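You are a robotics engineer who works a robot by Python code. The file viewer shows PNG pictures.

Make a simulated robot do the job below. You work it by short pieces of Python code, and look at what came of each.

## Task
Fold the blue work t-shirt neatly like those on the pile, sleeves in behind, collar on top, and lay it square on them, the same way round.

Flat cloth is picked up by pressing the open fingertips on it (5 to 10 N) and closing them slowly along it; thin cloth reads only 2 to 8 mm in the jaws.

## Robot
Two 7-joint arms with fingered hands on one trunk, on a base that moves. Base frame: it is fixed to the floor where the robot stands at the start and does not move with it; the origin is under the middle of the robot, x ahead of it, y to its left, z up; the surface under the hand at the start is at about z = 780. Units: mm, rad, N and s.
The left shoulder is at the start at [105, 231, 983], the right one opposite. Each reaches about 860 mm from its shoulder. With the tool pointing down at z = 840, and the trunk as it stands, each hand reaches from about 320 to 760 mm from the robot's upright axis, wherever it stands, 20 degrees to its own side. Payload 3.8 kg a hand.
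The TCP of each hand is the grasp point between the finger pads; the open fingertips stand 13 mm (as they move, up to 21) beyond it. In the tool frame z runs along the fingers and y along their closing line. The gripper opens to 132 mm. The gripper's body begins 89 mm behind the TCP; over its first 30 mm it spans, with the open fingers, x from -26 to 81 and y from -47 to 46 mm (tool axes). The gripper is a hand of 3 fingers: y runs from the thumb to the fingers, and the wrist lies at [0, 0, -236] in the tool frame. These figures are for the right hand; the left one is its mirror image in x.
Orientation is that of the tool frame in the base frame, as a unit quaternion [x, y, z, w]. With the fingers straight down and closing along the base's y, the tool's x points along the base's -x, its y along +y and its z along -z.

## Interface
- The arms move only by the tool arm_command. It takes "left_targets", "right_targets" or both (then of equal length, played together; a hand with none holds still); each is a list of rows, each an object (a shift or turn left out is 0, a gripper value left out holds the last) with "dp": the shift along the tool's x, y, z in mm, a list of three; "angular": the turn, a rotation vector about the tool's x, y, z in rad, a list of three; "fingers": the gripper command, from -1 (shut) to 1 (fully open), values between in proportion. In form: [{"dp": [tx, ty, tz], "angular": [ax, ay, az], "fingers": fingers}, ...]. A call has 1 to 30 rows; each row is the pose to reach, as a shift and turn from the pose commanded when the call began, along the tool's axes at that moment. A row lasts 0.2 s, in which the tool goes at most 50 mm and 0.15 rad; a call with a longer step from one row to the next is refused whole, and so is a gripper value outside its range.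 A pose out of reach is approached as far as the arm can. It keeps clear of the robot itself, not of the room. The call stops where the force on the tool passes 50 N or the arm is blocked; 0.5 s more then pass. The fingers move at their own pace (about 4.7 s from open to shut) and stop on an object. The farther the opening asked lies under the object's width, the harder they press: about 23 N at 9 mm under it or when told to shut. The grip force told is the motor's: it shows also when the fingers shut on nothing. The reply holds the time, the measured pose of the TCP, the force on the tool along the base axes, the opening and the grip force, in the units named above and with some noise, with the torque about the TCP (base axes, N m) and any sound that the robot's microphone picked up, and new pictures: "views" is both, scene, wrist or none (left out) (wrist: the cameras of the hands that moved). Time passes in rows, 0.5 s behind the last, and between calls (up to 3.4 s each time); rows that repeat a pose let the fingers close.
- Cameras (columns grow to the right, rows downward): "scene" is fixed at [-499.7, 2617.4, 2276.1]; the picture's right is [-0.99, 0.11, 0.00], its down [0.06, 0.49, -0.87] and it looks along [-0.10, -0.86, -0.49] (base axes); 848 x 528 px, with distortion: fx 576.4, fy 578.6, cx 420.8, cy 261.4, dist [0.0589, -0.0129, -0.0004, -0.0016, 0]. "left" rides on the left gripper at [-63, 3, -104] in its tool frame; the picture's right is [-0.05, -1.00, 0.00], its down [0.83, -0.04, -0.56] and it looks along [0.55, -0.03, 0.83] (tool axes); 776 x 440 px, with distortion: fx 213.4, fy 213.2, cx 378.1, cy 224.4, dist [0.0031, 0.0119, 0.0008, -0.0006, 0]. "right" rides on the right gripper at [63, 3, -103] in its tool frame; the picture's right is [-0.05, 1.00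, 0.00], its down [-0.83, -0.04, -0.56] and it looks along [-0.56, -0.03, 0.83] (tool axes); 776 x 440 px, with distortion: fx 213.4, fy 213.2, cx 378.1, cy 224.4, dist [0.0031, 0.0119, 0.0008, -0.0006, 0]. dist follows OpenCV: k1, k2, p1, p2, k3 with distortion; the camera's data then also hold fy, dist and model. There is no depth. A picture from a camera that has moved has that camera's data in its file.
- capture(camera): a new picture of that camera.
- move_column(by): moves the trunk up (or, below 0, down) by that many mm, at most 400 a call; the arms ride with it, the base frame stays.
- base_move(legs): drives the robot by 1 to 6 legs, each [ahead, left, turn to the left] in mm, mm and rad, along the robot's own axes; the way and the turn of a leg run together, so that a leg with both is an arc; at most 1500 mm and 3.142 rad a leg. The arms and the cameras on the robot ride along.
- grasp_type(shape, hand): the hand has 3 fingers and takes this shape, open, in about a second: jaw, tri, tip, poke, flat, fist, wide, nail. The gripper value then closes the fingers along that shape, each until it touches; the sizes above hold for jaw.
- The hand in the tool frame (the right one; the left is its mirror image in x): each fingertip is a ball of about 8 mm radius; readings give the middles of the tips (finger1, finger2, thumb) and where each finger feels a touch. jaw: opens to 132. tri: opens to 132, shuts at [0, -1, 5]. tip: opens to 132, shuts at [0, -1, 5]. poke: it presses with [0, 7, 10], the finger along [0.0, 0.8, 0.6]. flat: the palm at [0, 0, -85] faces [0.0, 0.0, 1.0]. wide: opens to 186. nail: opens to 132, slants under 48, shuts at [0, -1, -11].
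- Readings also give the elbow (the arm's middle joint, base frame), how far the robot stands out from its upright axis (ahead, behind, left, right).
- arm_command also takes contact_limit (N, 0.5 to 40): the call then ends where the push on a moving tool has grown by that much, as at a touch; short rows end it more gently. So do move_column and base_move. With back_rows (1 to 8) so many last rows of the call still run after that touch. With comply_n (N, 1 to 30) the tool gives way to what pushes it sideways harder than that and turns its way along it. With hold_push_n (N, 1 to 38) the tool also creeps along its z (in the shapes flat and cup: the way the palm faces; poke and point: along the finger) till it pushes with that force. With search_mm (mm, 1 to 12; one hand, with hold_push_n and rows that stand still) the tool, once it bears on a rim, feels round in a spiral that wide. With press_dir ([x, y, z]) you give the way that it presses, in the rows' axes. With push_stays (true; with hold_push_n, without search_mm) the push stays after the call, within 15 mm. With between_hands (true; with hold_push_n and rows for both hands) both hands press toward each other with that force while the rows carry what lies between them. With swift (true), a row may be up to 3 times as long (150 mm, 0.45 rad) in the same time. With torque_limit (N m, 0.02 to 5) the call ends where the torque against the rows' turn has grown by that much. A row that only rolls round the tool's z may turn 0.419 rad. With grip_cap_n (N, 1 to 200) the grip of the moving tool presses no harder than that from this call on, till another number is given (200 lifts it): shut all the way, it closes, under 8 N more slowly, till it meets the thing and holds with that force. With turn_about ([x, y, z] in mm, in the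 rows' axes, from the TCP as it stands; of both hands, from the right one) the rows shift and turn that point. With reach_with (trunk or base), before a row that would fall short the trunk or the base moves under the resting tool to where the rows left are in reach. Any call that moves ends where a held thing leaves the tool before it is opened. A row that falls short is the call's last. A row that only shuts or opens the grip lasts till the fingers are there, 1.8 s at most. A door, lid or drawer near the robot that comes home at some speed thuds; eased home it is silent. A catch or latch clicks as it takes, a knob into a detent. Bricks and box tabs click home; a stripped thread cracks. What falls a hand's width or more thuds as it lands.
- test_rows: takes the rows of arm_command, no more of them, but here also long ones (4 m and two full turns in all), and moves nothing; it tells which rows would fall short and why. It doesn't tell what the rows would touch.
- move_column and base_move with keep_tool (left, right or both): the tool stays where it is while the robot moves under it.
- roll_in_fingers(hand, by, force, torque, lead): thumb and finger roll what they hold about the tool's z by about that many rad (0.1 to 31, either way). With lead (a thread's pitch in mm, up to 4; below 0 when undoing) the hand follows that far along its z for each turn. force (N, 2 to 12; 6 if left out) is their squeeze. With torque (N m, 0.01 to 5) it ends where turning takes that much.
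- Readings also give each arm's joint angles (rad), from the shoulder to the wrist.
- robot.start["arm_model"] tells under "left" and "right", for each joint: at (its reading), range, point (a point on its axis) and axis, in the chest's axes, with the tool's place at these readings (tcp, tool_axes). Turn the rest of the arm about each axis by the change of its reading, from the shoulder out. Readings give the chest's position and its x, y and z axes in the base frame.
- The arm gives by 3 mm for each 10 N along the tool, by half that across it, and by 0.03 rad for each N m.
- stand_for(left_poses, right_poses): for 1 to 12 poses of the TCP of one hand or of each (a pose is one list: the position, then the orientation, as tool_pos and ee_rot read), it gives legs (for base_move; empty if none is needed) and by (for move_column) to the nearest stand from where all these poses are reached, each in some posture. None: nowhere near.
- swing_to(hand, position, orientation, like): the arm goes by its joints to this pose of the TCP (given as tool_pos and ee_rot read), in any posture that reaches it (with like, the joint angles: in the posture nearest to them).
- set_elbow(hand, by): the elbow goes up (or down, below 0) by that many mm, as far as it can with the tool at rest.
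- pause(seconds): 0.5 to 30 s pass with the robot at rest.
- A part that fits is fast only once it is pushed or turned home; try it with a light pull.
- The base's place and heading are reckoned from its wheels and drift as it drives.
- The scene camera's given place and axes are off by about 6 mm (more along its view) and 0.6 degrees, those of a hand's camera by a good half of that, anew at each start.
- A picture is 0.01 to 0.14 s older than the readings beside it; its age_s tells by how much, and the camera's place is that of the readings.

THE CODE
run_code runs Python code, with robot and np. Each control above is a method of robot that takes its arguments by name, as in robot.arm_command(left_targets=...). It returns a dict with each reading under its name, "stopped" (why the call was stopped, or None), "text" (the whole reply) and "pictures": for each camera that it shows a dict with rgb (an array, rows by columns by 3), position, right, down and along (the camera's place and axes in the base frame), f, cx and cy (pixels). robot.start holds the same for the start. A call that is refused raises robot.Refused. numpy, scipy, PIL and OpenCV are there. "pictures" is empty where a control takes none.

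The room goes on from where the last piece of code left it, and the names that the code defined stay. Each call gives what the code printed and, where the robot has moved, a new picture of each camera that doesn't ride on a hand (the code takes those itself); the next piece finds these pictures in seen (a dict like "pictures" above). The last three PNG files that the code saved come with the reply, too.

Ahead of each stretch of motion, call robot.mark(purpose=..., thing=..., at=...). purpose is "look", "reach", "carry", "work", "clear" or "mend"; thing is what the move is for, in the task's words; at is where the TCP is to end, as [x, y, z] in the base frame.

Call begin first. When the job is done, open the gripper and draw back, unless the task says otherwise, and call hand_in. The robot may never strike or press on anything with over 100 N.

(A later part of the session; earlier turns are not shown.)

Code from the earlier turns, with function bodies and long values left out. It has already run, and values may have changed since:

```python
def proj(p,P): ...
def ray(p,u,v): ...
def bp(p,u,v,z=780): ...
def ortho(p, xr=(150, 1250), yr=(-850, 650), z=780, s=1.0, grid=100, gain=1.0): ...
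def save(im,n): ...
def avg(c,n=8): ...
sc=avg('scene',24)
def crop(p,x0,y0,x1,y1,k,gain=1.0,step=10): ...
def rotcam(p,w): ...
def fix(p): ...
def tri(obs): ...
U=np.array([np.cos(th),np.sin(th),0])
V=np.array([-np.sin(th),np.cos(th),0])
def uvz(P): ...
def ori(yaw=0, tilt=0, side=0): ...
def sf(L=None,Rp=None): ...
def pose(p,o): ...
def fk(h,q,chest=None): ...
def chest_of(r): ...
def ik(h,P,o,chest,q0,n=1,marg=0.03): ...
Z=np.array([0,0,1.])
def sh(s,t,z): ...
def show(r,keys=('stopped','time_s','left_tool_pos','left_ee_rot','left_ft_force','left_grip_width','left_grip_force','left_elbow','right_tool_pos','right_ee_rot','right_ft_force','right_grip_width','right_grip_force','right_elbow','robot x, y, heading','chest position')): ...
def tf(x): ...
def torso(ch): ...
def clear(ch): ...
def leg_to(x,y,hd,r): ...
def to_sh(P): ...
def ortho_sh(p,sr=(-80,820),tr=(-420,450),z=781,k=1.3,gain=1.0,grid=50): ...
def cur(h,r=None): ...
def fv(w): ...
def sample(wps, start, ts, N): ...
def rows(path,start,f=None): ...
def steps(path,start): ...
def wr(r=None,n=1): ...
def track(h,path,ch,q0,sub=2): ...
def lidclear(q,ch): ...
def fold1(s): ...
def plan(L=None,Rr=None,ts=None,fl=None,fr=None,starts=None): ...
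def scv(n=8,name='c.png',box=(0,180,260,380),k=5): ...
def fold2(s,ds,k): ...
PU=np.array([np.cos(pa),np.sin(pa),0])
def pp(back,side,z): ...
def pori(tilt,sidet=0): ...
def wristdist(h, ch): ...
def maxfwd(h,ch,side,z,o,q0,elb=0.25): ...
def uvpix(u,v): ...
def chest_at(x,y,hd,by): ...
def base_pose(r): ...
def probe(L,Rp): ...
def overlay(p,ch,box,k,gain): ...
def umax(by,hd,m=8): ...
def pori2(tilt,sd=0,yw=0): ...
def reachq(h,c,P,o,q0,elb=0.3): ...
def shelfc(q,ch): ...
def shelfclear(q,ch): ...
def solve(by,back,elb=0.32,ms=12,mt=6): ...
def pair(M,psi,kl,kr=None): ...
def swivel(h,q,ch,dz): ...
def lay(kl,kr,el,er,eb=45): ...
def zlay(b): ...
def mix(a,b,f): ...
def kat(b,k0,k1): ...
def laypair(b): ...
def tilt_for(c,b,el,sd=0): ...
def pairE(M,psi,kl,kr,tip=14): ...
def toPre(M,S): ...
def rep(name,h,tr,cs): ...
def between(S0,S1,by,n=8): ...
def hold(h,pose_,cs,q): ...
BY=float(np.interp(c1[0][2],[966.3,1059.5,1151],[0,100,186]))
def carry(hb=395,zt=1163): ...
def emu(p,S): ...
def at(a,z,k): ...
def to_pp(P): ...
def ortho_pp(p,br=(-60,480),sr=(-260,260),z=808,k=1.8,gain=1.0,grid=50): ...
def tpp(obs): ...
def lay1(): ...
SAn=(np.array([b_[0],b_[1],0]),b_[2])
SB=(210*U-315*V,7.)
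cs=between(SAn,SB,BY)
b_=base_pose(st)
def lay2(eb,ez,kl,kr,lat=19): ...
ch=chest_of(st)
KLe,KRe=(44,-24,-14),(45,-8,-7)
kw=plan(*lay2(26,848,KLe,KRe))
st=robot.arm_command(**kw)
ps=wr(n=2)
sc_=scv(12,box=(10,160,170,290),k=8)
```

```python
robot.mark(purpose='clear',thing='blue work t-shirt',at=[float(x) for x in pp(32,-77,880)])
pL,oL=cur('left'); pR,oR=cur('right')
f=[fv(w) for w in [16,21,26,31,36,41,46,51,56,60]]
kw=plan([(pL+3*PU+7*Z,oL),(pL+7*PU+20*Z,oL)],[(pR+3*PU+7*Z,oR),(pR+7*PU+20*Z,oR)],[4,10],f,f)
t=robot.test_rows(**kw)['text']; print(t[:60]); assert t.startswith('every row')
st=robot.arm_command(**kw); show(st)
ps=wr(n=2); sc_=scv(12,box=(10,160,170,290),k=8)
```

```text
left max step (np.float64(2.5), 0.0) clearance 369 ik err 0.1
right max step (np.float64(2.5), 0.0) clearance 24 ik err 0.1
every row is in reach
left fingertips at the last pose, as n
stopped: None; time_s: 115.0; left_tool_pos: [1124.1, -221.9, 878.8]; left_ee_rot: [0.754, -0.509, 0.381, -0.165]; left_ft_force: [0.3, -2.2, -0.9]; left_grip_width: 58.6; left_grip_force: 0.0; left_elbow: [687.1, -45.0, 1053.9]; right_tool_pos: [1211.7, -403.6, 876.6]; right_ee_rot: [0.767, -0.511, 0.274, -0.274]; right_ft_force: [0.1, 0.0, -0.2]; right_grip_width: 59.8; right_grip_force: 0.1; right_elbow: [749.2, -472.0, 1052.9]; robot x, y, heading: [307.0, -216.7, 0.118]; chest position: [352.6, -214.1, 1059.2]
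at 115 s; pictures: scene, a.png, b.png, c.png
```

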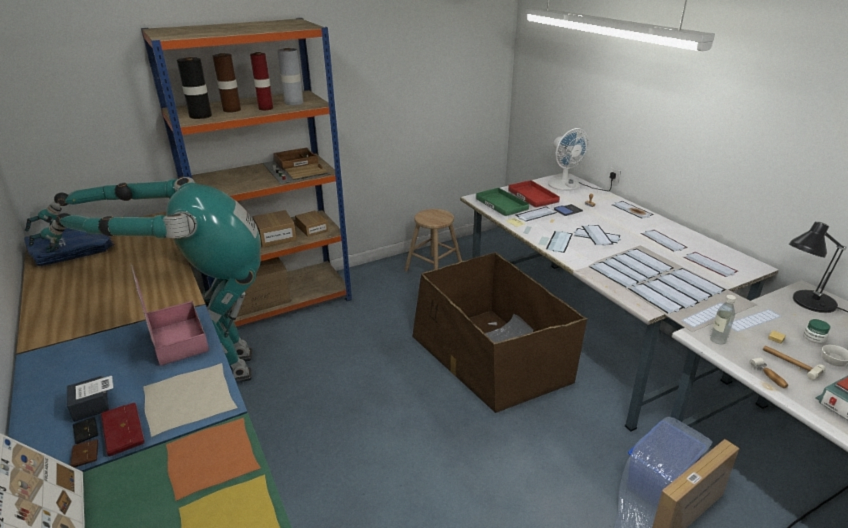

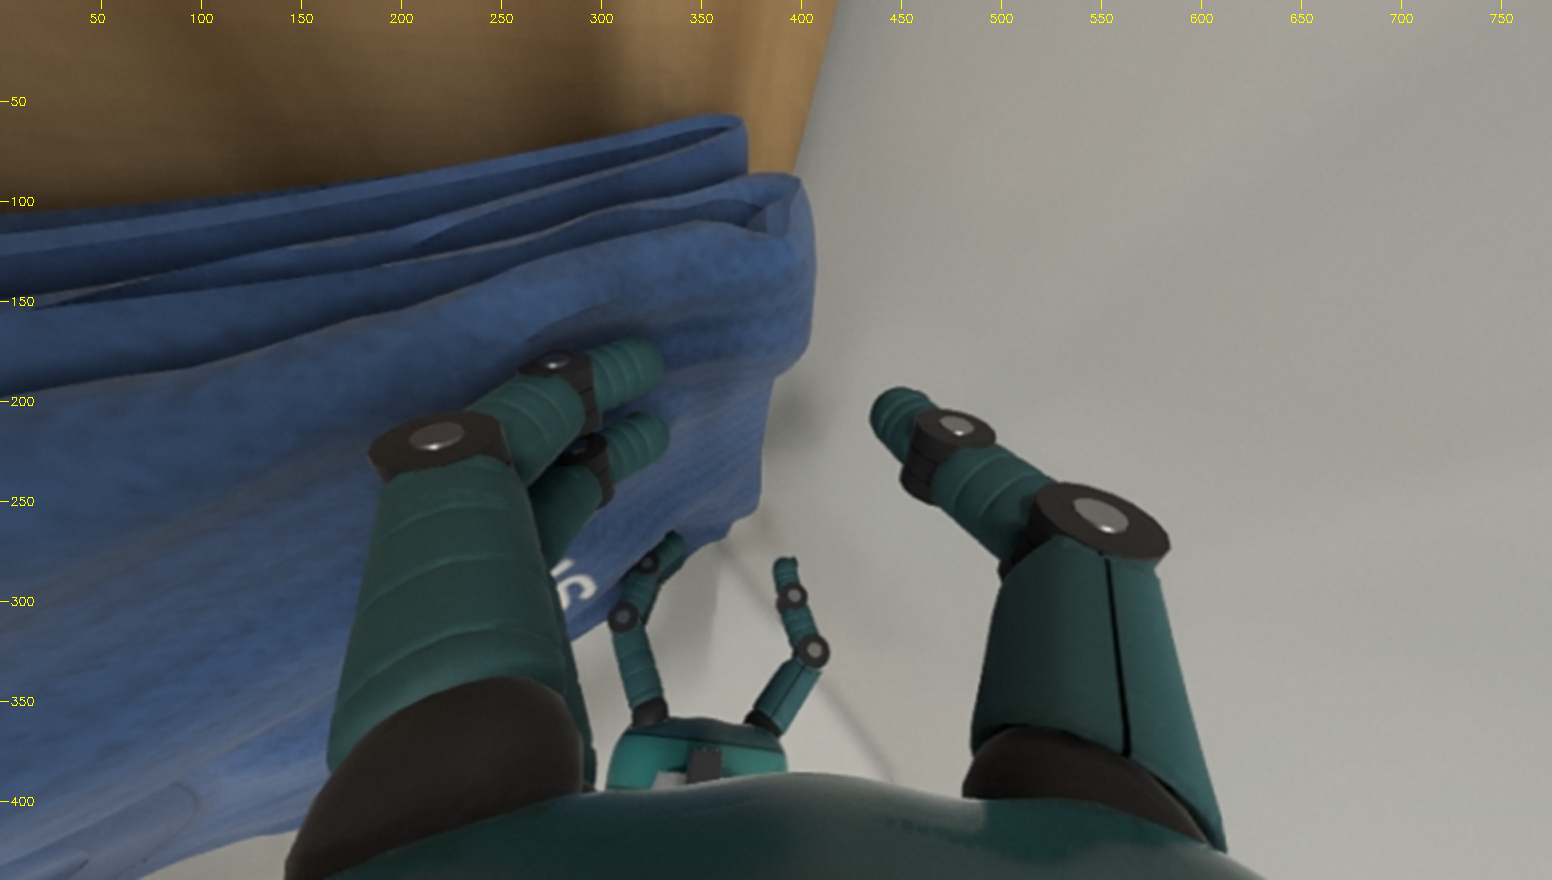

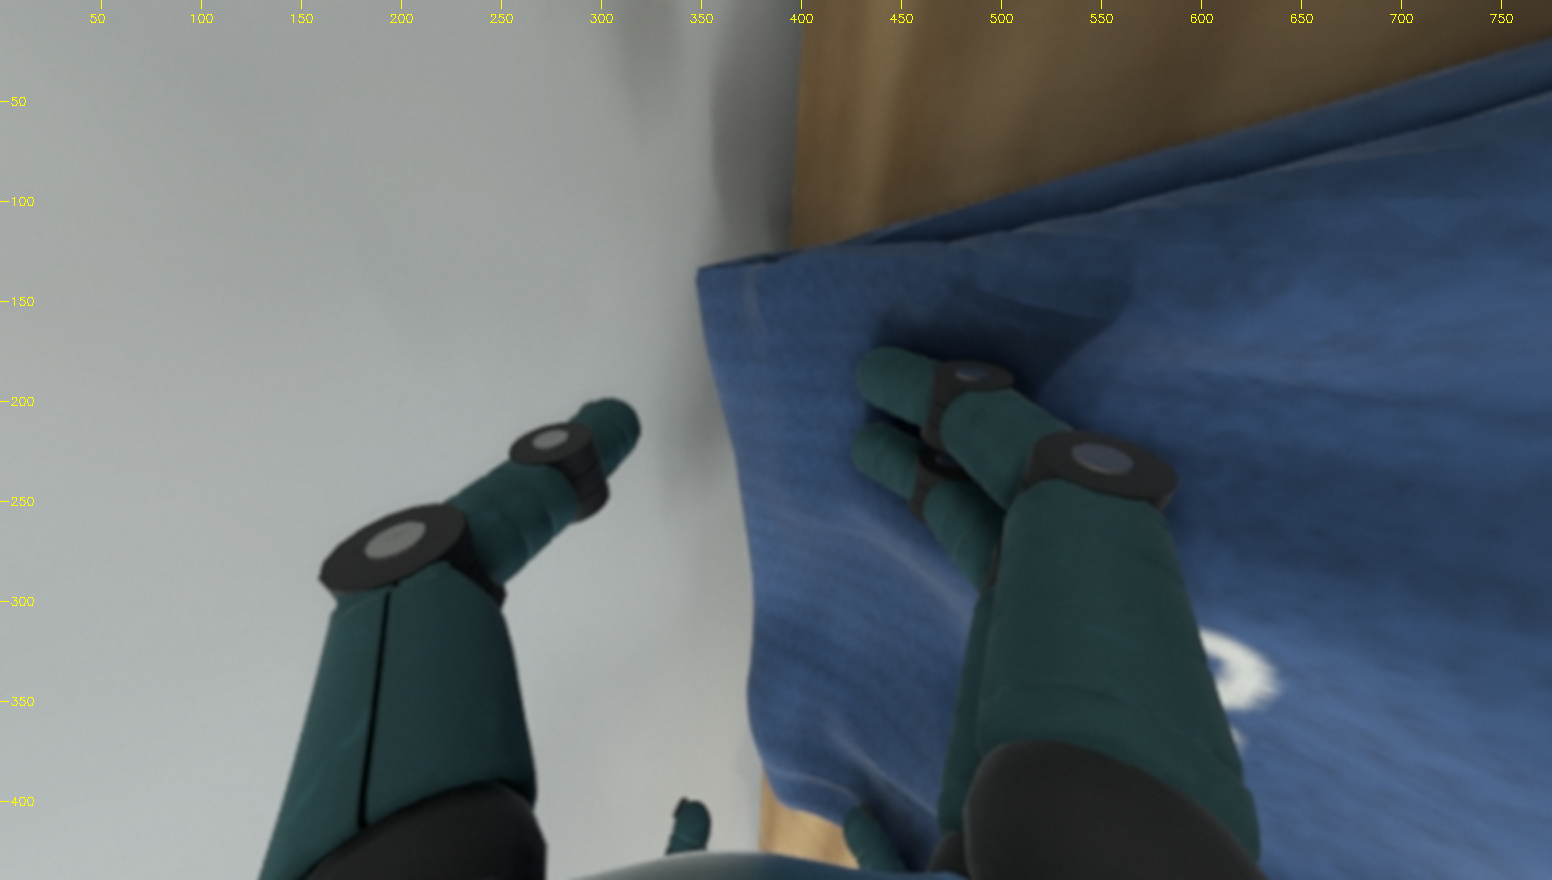

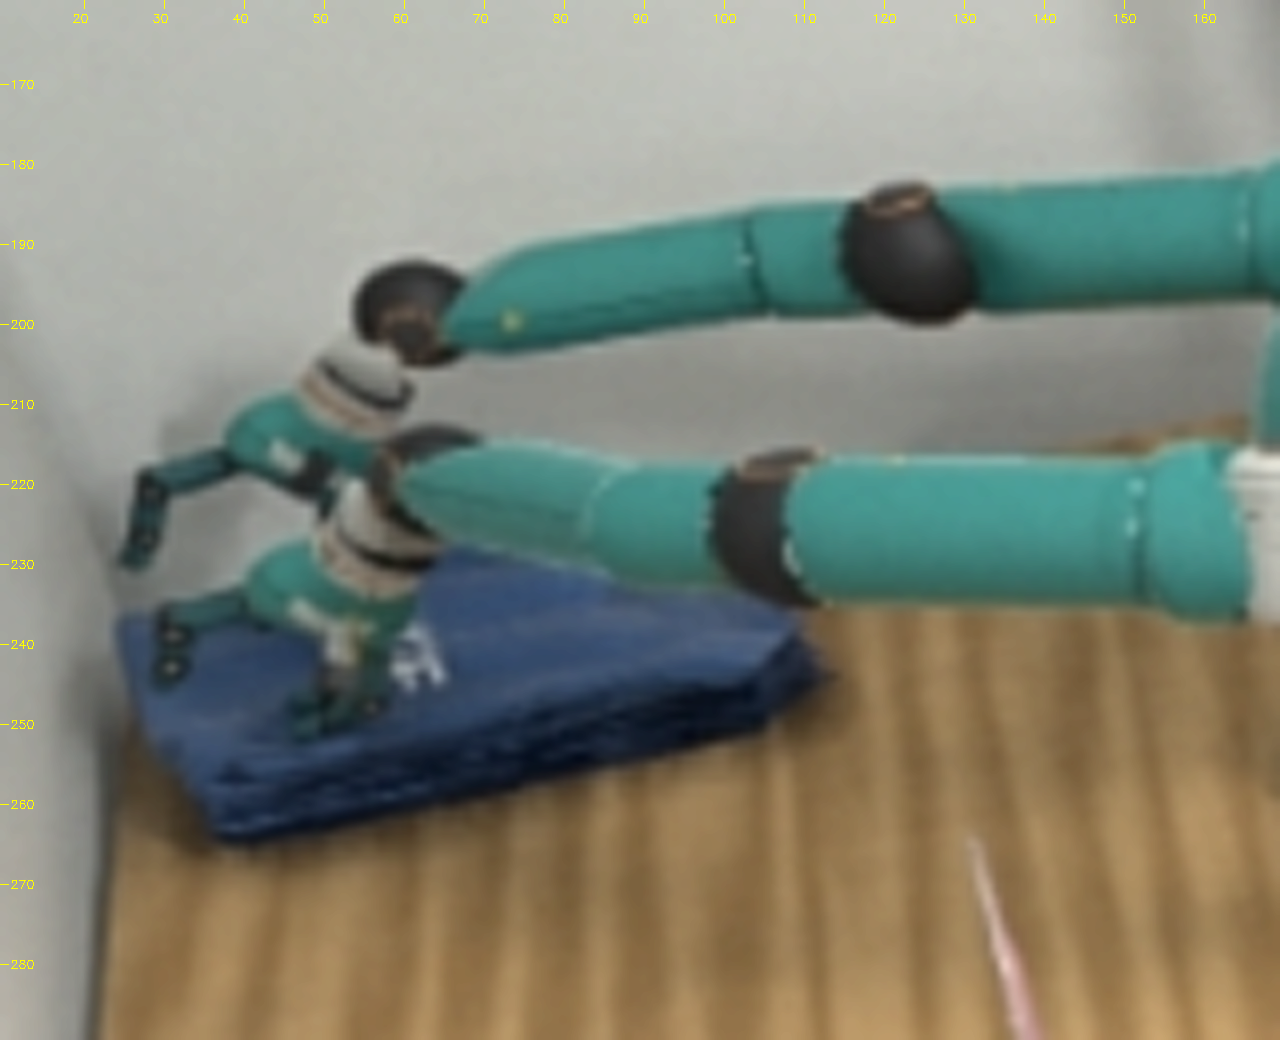

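```python
W=[pairE(pp(30,19,910),26.3,(44,-24,-14),(46,-8,-7)),pairE(pp(110,22,1000),26.3,(38,-21,-10),(28,-5,-5)),pairE(pp(215,35,1060),26.3,(30,-18,-6),(15,0,0))]
f=[None]*4+[fv(w) for w in np.linspace(66,132,12)]
kw=plan([w[0] for w in W],[w[1] for w in W],[3,9,16],f,f)
t=robot.test_rows(**kw)['text']; print(t[:60]); assert t.startswith('every row')
cl=min(shelfclear(t_[0],chest_of(st)) for t_ in track('right',sample([w[1] for w in W],cur('right'),[3,9,16],16),chest_of(st),st['right_joint angles'])); assert cl>=13,cl
robot.mark(purpose='clear',thing='blue work t-shirt',at=[float(x) for x in W[-1][1][0]])
st=robot.arm_command(**kw); show(st); print(st['text'][-120:])
ps=wr(n=4); sc_=scv(16,box=(10,190,140,290),k=10)
```

```text
left max step (np.float64(22.3), 0.024) clearance 369 ik err 0.2
right max step (np.float64(22.2), 0.07) clearance 17 ik err 0.1
every row is in reach
left fingertips at the last pose, as n
stopped: None; time_s: 118.7; left_tool_pos: [944.6, -295.3, 1073.8]; left_ee_rot: [0.807, -0.511, 0.269, -0.124]; left_ft_force: [0.0, -1.5, -0.4]; left_grip_width: 131.7; left_grip_force: 0.1; left_elbow: [665.2, -27.0, 1197.9]; right_tool_pos: [1037.2, -475.5, 1071.9]; right_ee_rot: [0.841, -0.525, 0.069, -0.11]; right_ft_force: [0.2, -0.3, 0.0]; right_grip_width: 132.0; right_grip_force: 0.1; right_elbow: [710.0, -546.0, 1185.2]; robot x, y, heading: [307.0, -216.7, 0.118]; chest position: [352.6, -214.0, 1059.2]
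-214.0, 1059.2]
chest axes: [[0.875, 0.1057, -0.4725], [-0.1199, 0.9928, 0.0], [0.4691, 0.0567, 0.8813]]
stops so far: 1
at 119 s; pictures: scene, a.png, b.png, c.png
```

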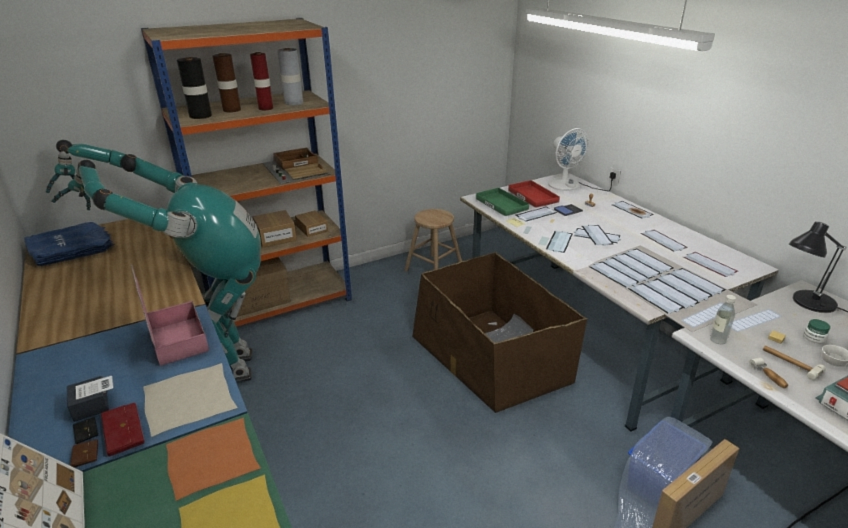

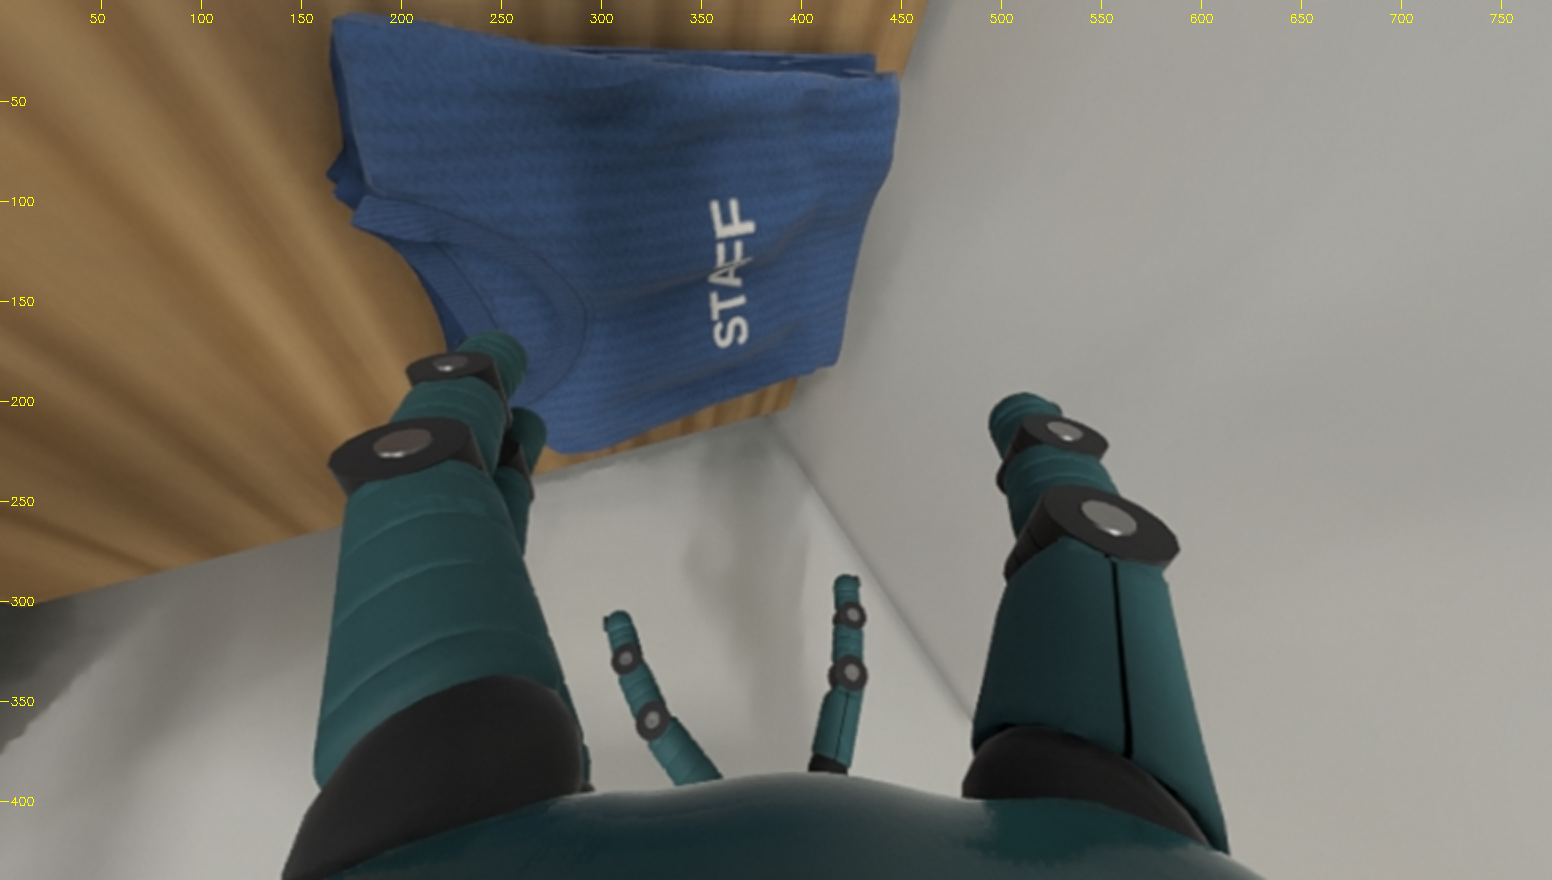

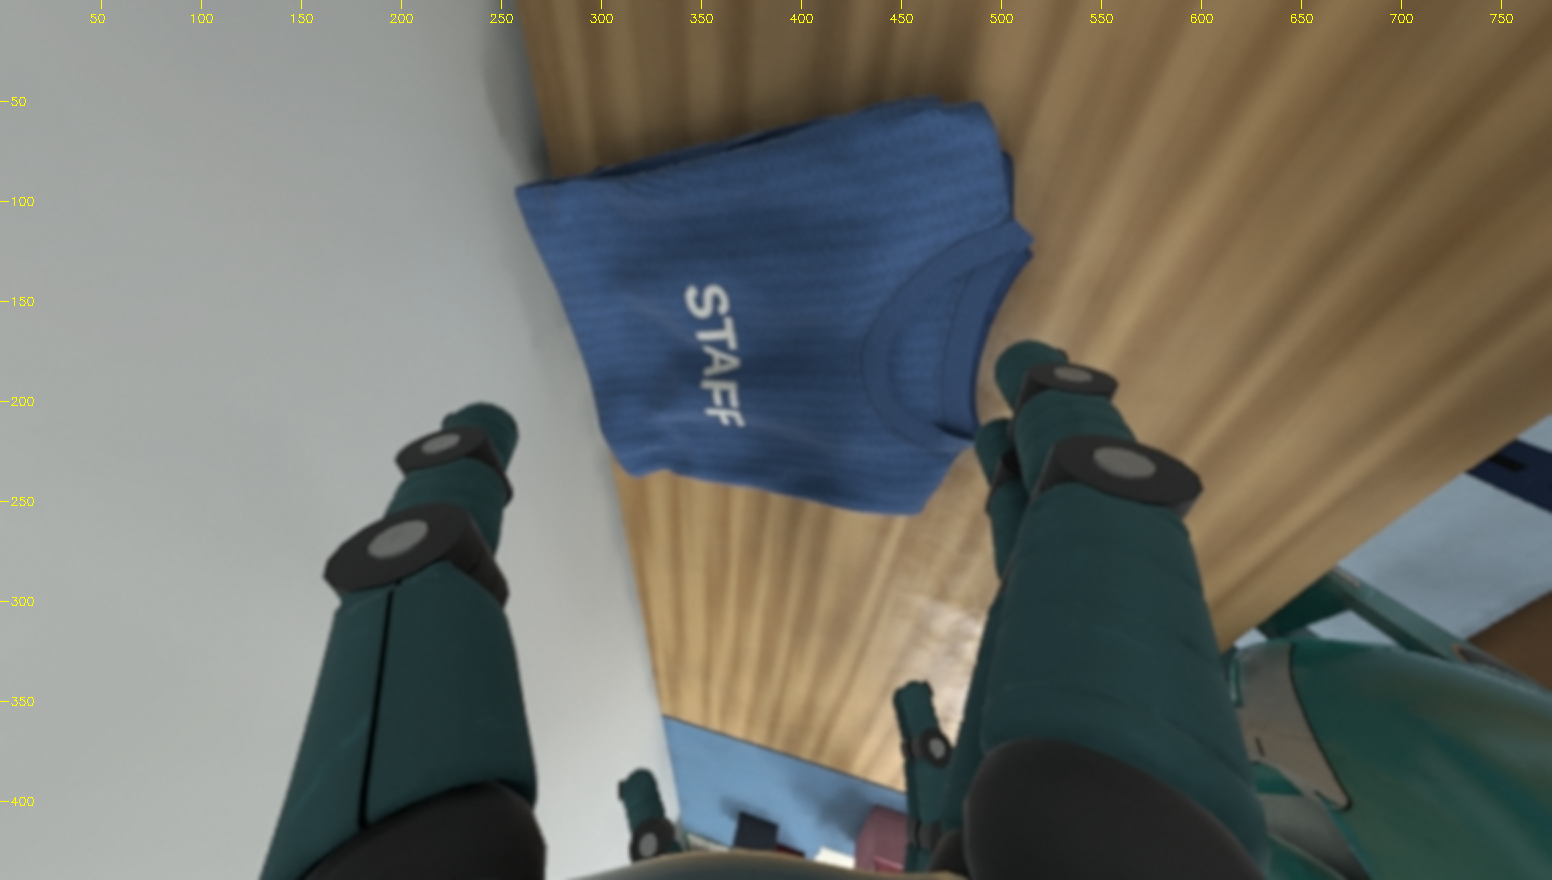

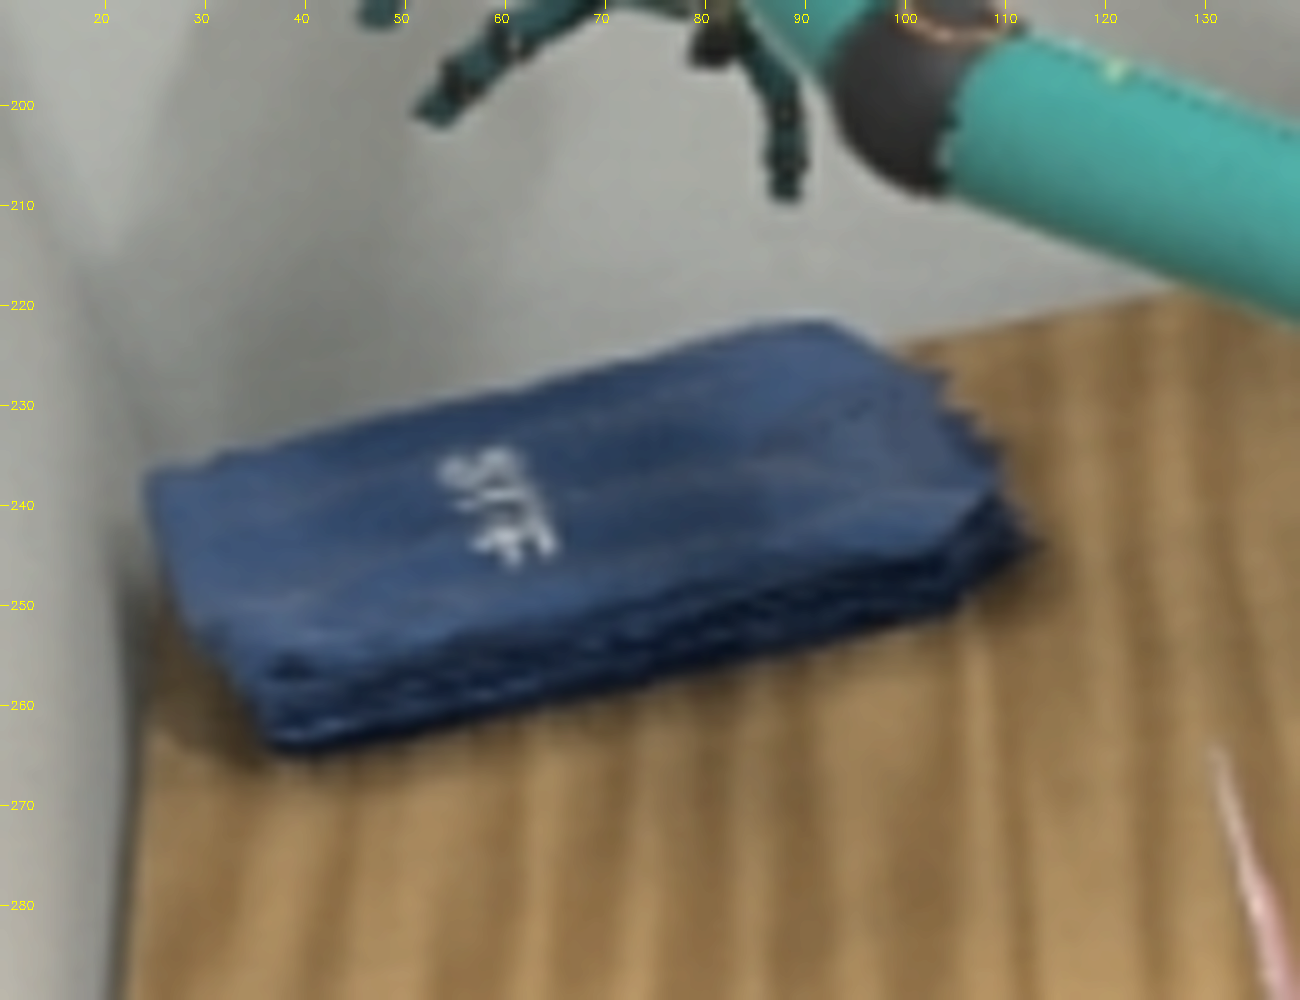

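```python
pts={'far right':[(ps[0],418,182),(ps[1],257.5,93),(sc_,24,237)],'far left':[(ps[0],447,37),(ps[1],316,237),(sc_,35,257)],
'near left':[(ps[0],168,9),(ps[1],459,256),(sc_,103,244.5)],'near right':[(ps[0],283,226),(ps[1],489,52),(sc_,92,221.5)],
'neck left':[(ps[0],176,111),(ps[1],486,219),(sc_,109,238)],'neck bottom':[(ps[0],293,160),(ps[1],430,180)],'S':[(ps[0],365,166),(ps[1],353,149),(sc_,58,236.5)],'F':[(ps[0],366,107),(ps[1],362,208),(sc_,62,244.5)]}
for n,o in pts.items(): print(n,*tpp(o))
print('pile top shirt FL',to_pp(bp(ps[0],436,28,812)),'neck L',to_pp(bp(ps[0],166,98,808)))
save(np.hstack([ortho_pp(ps[0],z=835,k=1.5),ortho_pp(ps[1],z=835,k=1.5)]),'a.png')
a=crop(sc,10,200,230,380,3,1.7,0); b=crop(sc_,10,200,230,380,3,1.7,0); save(np.hstack([a,b]),'b.png')
```

```text
far right [ -33. -117.  845.] [[-3.4, 3.6], [0.8, 5.4], [-1.6, 0.7]]
far left [  1. 159. 843.] [[-4.2, 4.9], [0.6, 2.5], [-1.2, 0.5]]
near left [302. 169. 829.] [[-2.9, 5.2], [-1.7, 1.0], [-0.0, 0.5]]
near right [ 289. -145.  836.] [[-2.8, 4.7], [-2.7, 3.2], [-0.8, 1.2]]
neck left [340.  86. 819.] [[1.4, 4.3], [0.5, 1.7], [-0.2, 0.7]]
neck bottom [235.  10. 832.] [[-2.0, 0.4], [-2.0, 0.1]]
S [113. -35. 840.] [[-3.2, 4.2], [0.5, 3.5], [-1.5, 1.0]]
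F [119.  75. 839.] [[-4.2, 5.0], [1.5, 3.2], [-2.1, 0.9]]
pile top shirt FL [ -7. 167. 812.] neck L [343.  99. 808.]
at 119 s; pictures: a.png, b.png
```

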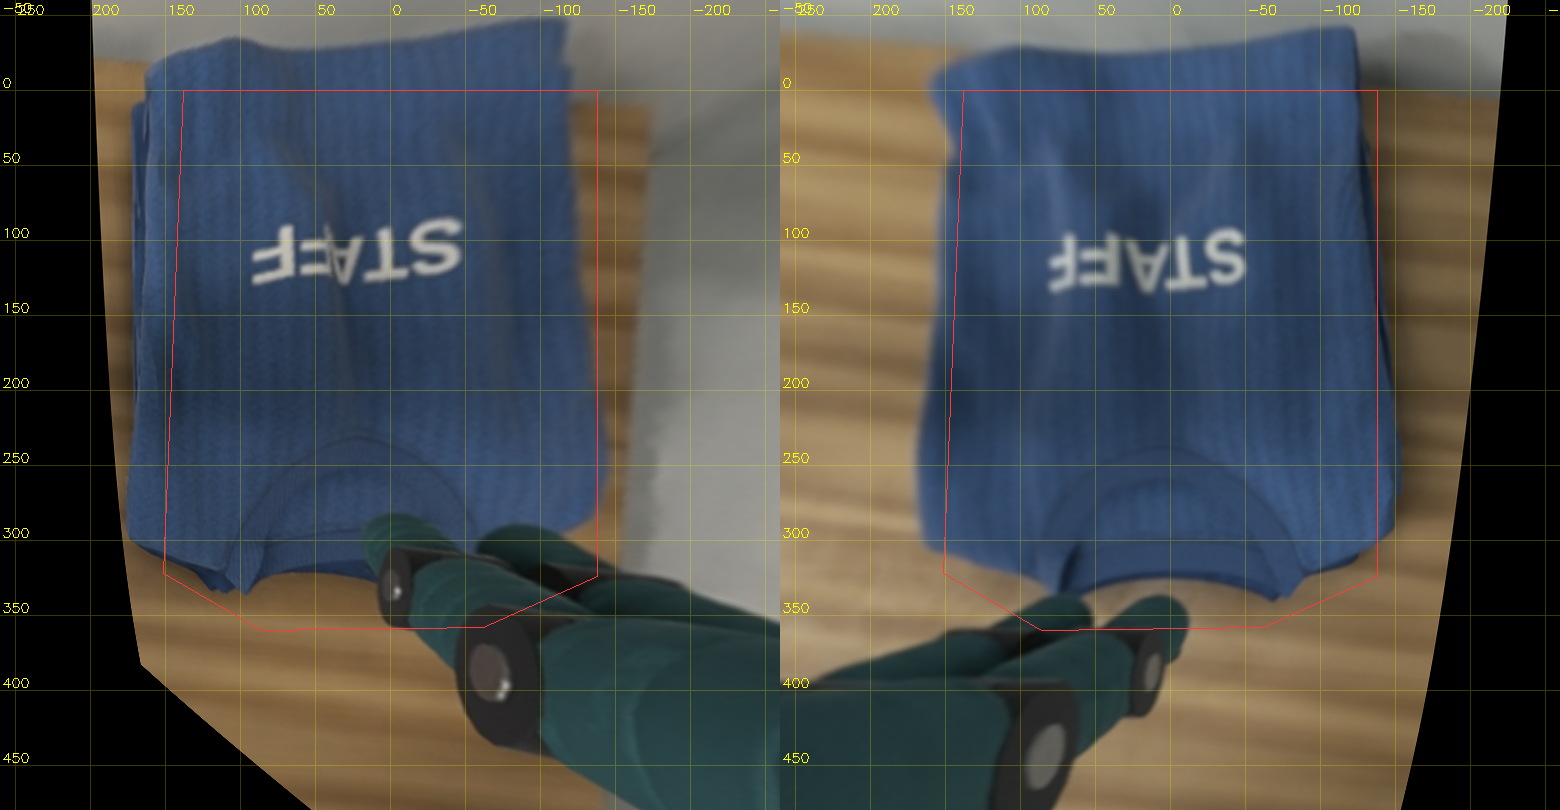

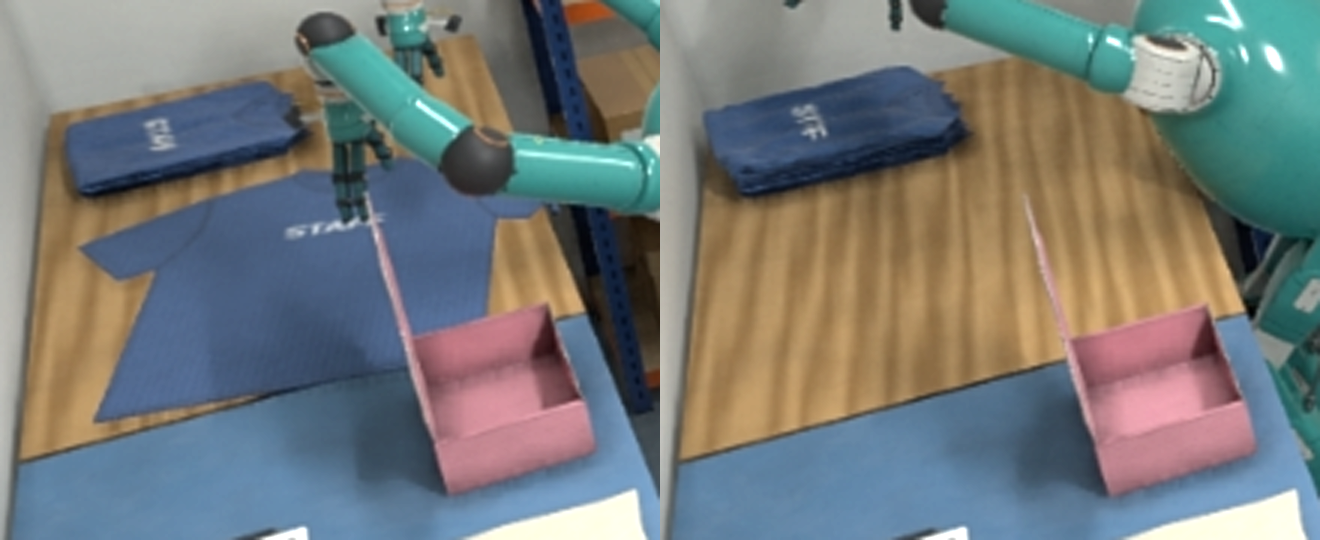

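```python
b_=base_pose(st); S0=(np.array([b_[0],b_[1],0]),b_[2]); S1=(90*U-215*V,20.7)
cs=between(S0,S1,BY,12)
cr=[shelfclear(st['right_joint angles'],c) for c in cs]; cl=[lidclear(st['left_joint angles'],c) for c in cs]; ct=[clear(c)[0] for c in cs]; print(cr,cl,ct)
assert min(cr)>=cr[0]-1 and min(cl)>40 and min(ct)>=ct[0]-1
robot.mark(purpose='clear',thing='blue work t-shirt',at=[float(x) for x in fk('right',st['right_joint angles'],cs[-1])[0]])
st=robot.base_move(legs=[leg_to(S1[0][0],S1[0][1],S1[1],st)]); show(st); print(st['text'][-150:])
ps=wr(n=3); sc_=scv(16,box=(10,190,140,290),k=10)
```

```text
[17, 21, 26, 31, 37, 44, 51, 60, 70, 80, 91, 102] [371, 366, 357, 349, 342, 336, 331, 328, 325, 316, 307, 297] [10, 20, 30, 39, 49, 59, 69, 79, 89, 99, 109, 119]
stopped: None; time_s: 120.4; left_tool_pos: [797.7, -84.1, 1074.4]; left_ee_rot: [0.863, -0.409, 0.252, -0.156]; left_ft_force: [0.6, -1.4, -0.2]; left_grip_width: 132.0; left_grip_force: 0.1; left_elbow: [462.0, 108.0, 1197.9]; right_tool_pos: [930.7, -236.0, 1072.5]; right_ee_rot: [0.899, -0.417, 0.055, -0.117]; right_ft_force: [0.0, -0.1, 0.1]; right_grip_width: 132.0; right_grip_force: 0.2; right_elbow: [631.9, -384.9, 1185.0]; robot x, y, heading: [163.8, -165.6, 0.367]; chest position: [203.3, -149.9, 1059.3]
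]
chest position: [203.3, -149.9, 1059.3]
chest axes: [[0.8232, 0.3156, -0.472], [-0.3582, 0.9337, -0.0005], [0.4405, 0.1694, 0.8816]]
stops so far: 1
at 120 s; pictures: scene, a.png, b.png, c.png
```

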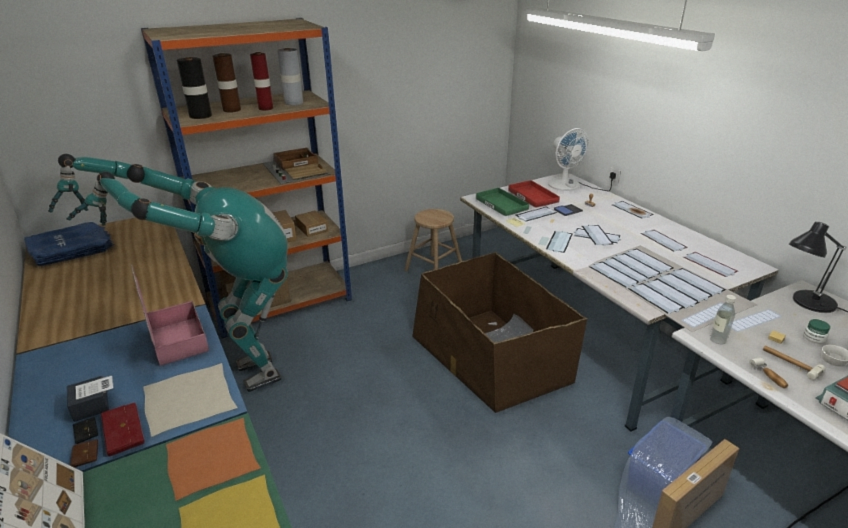

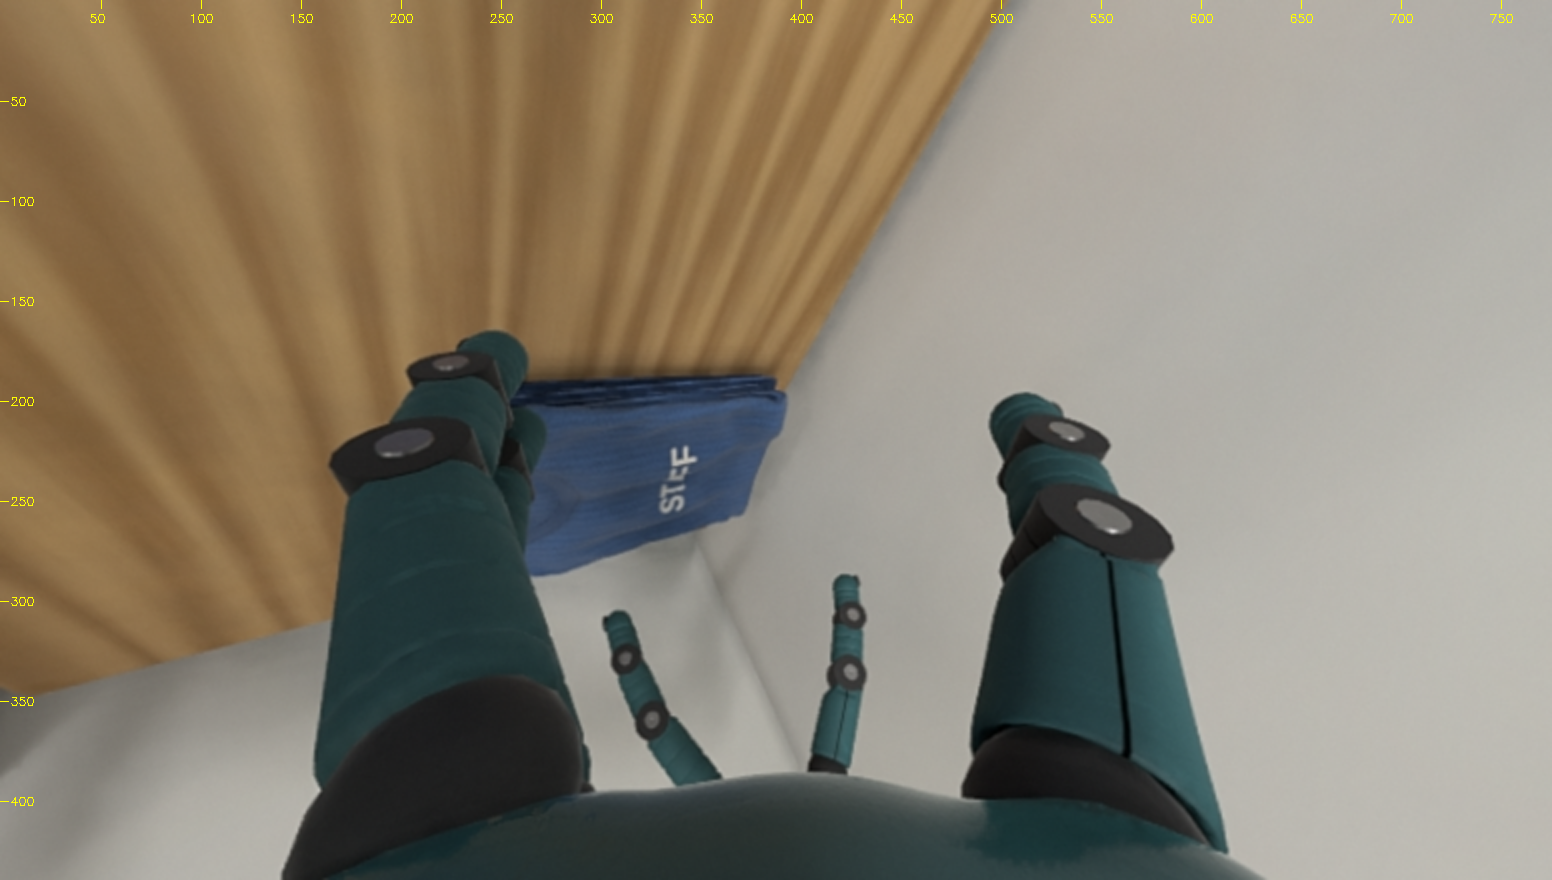

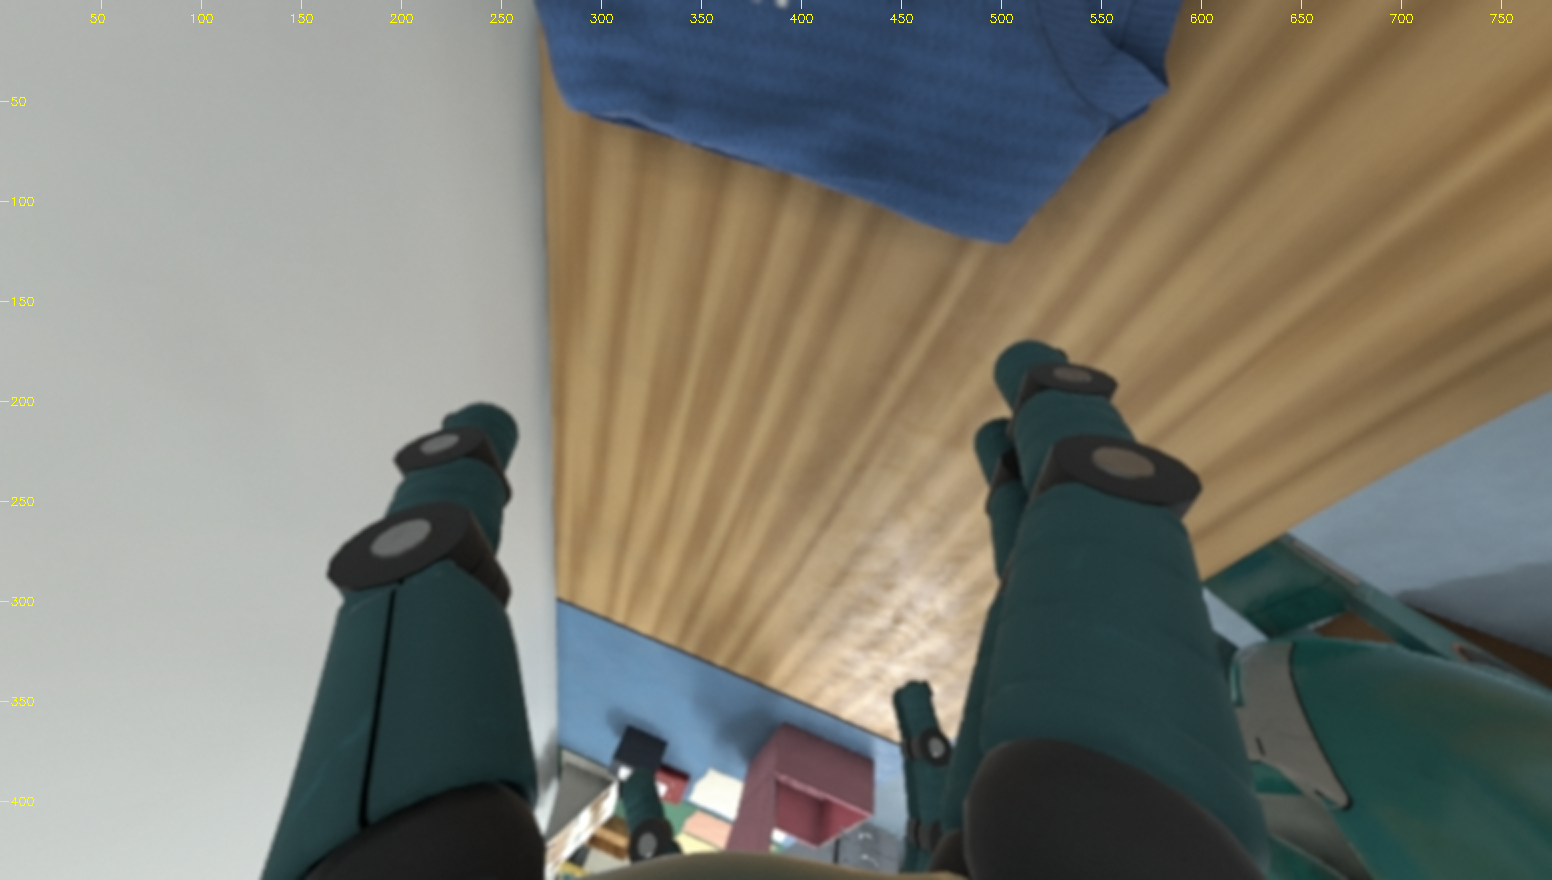

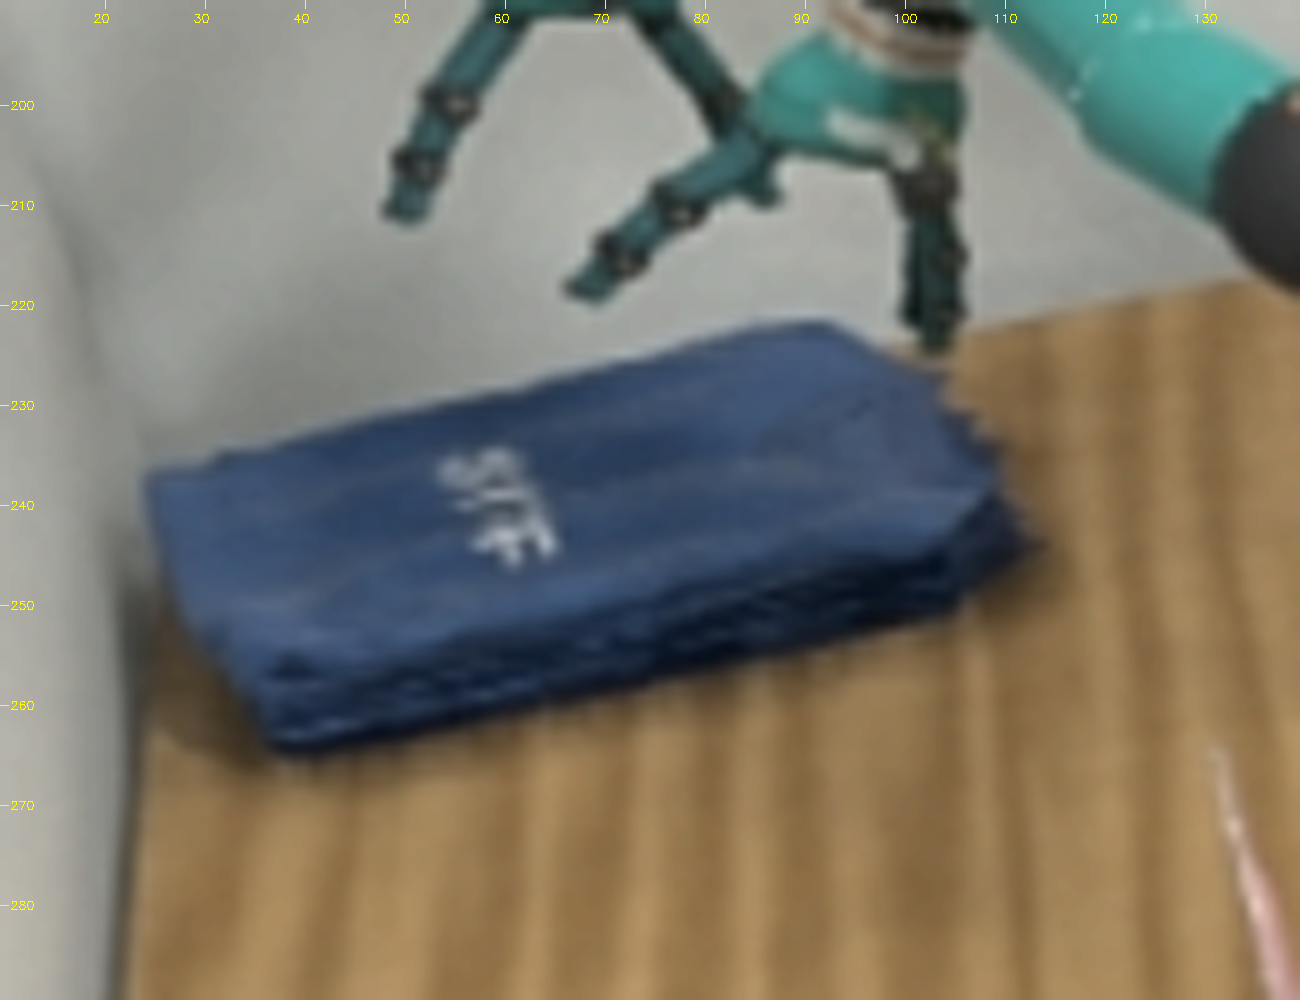

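Request:
hand_in()

```text
Handed in.
```

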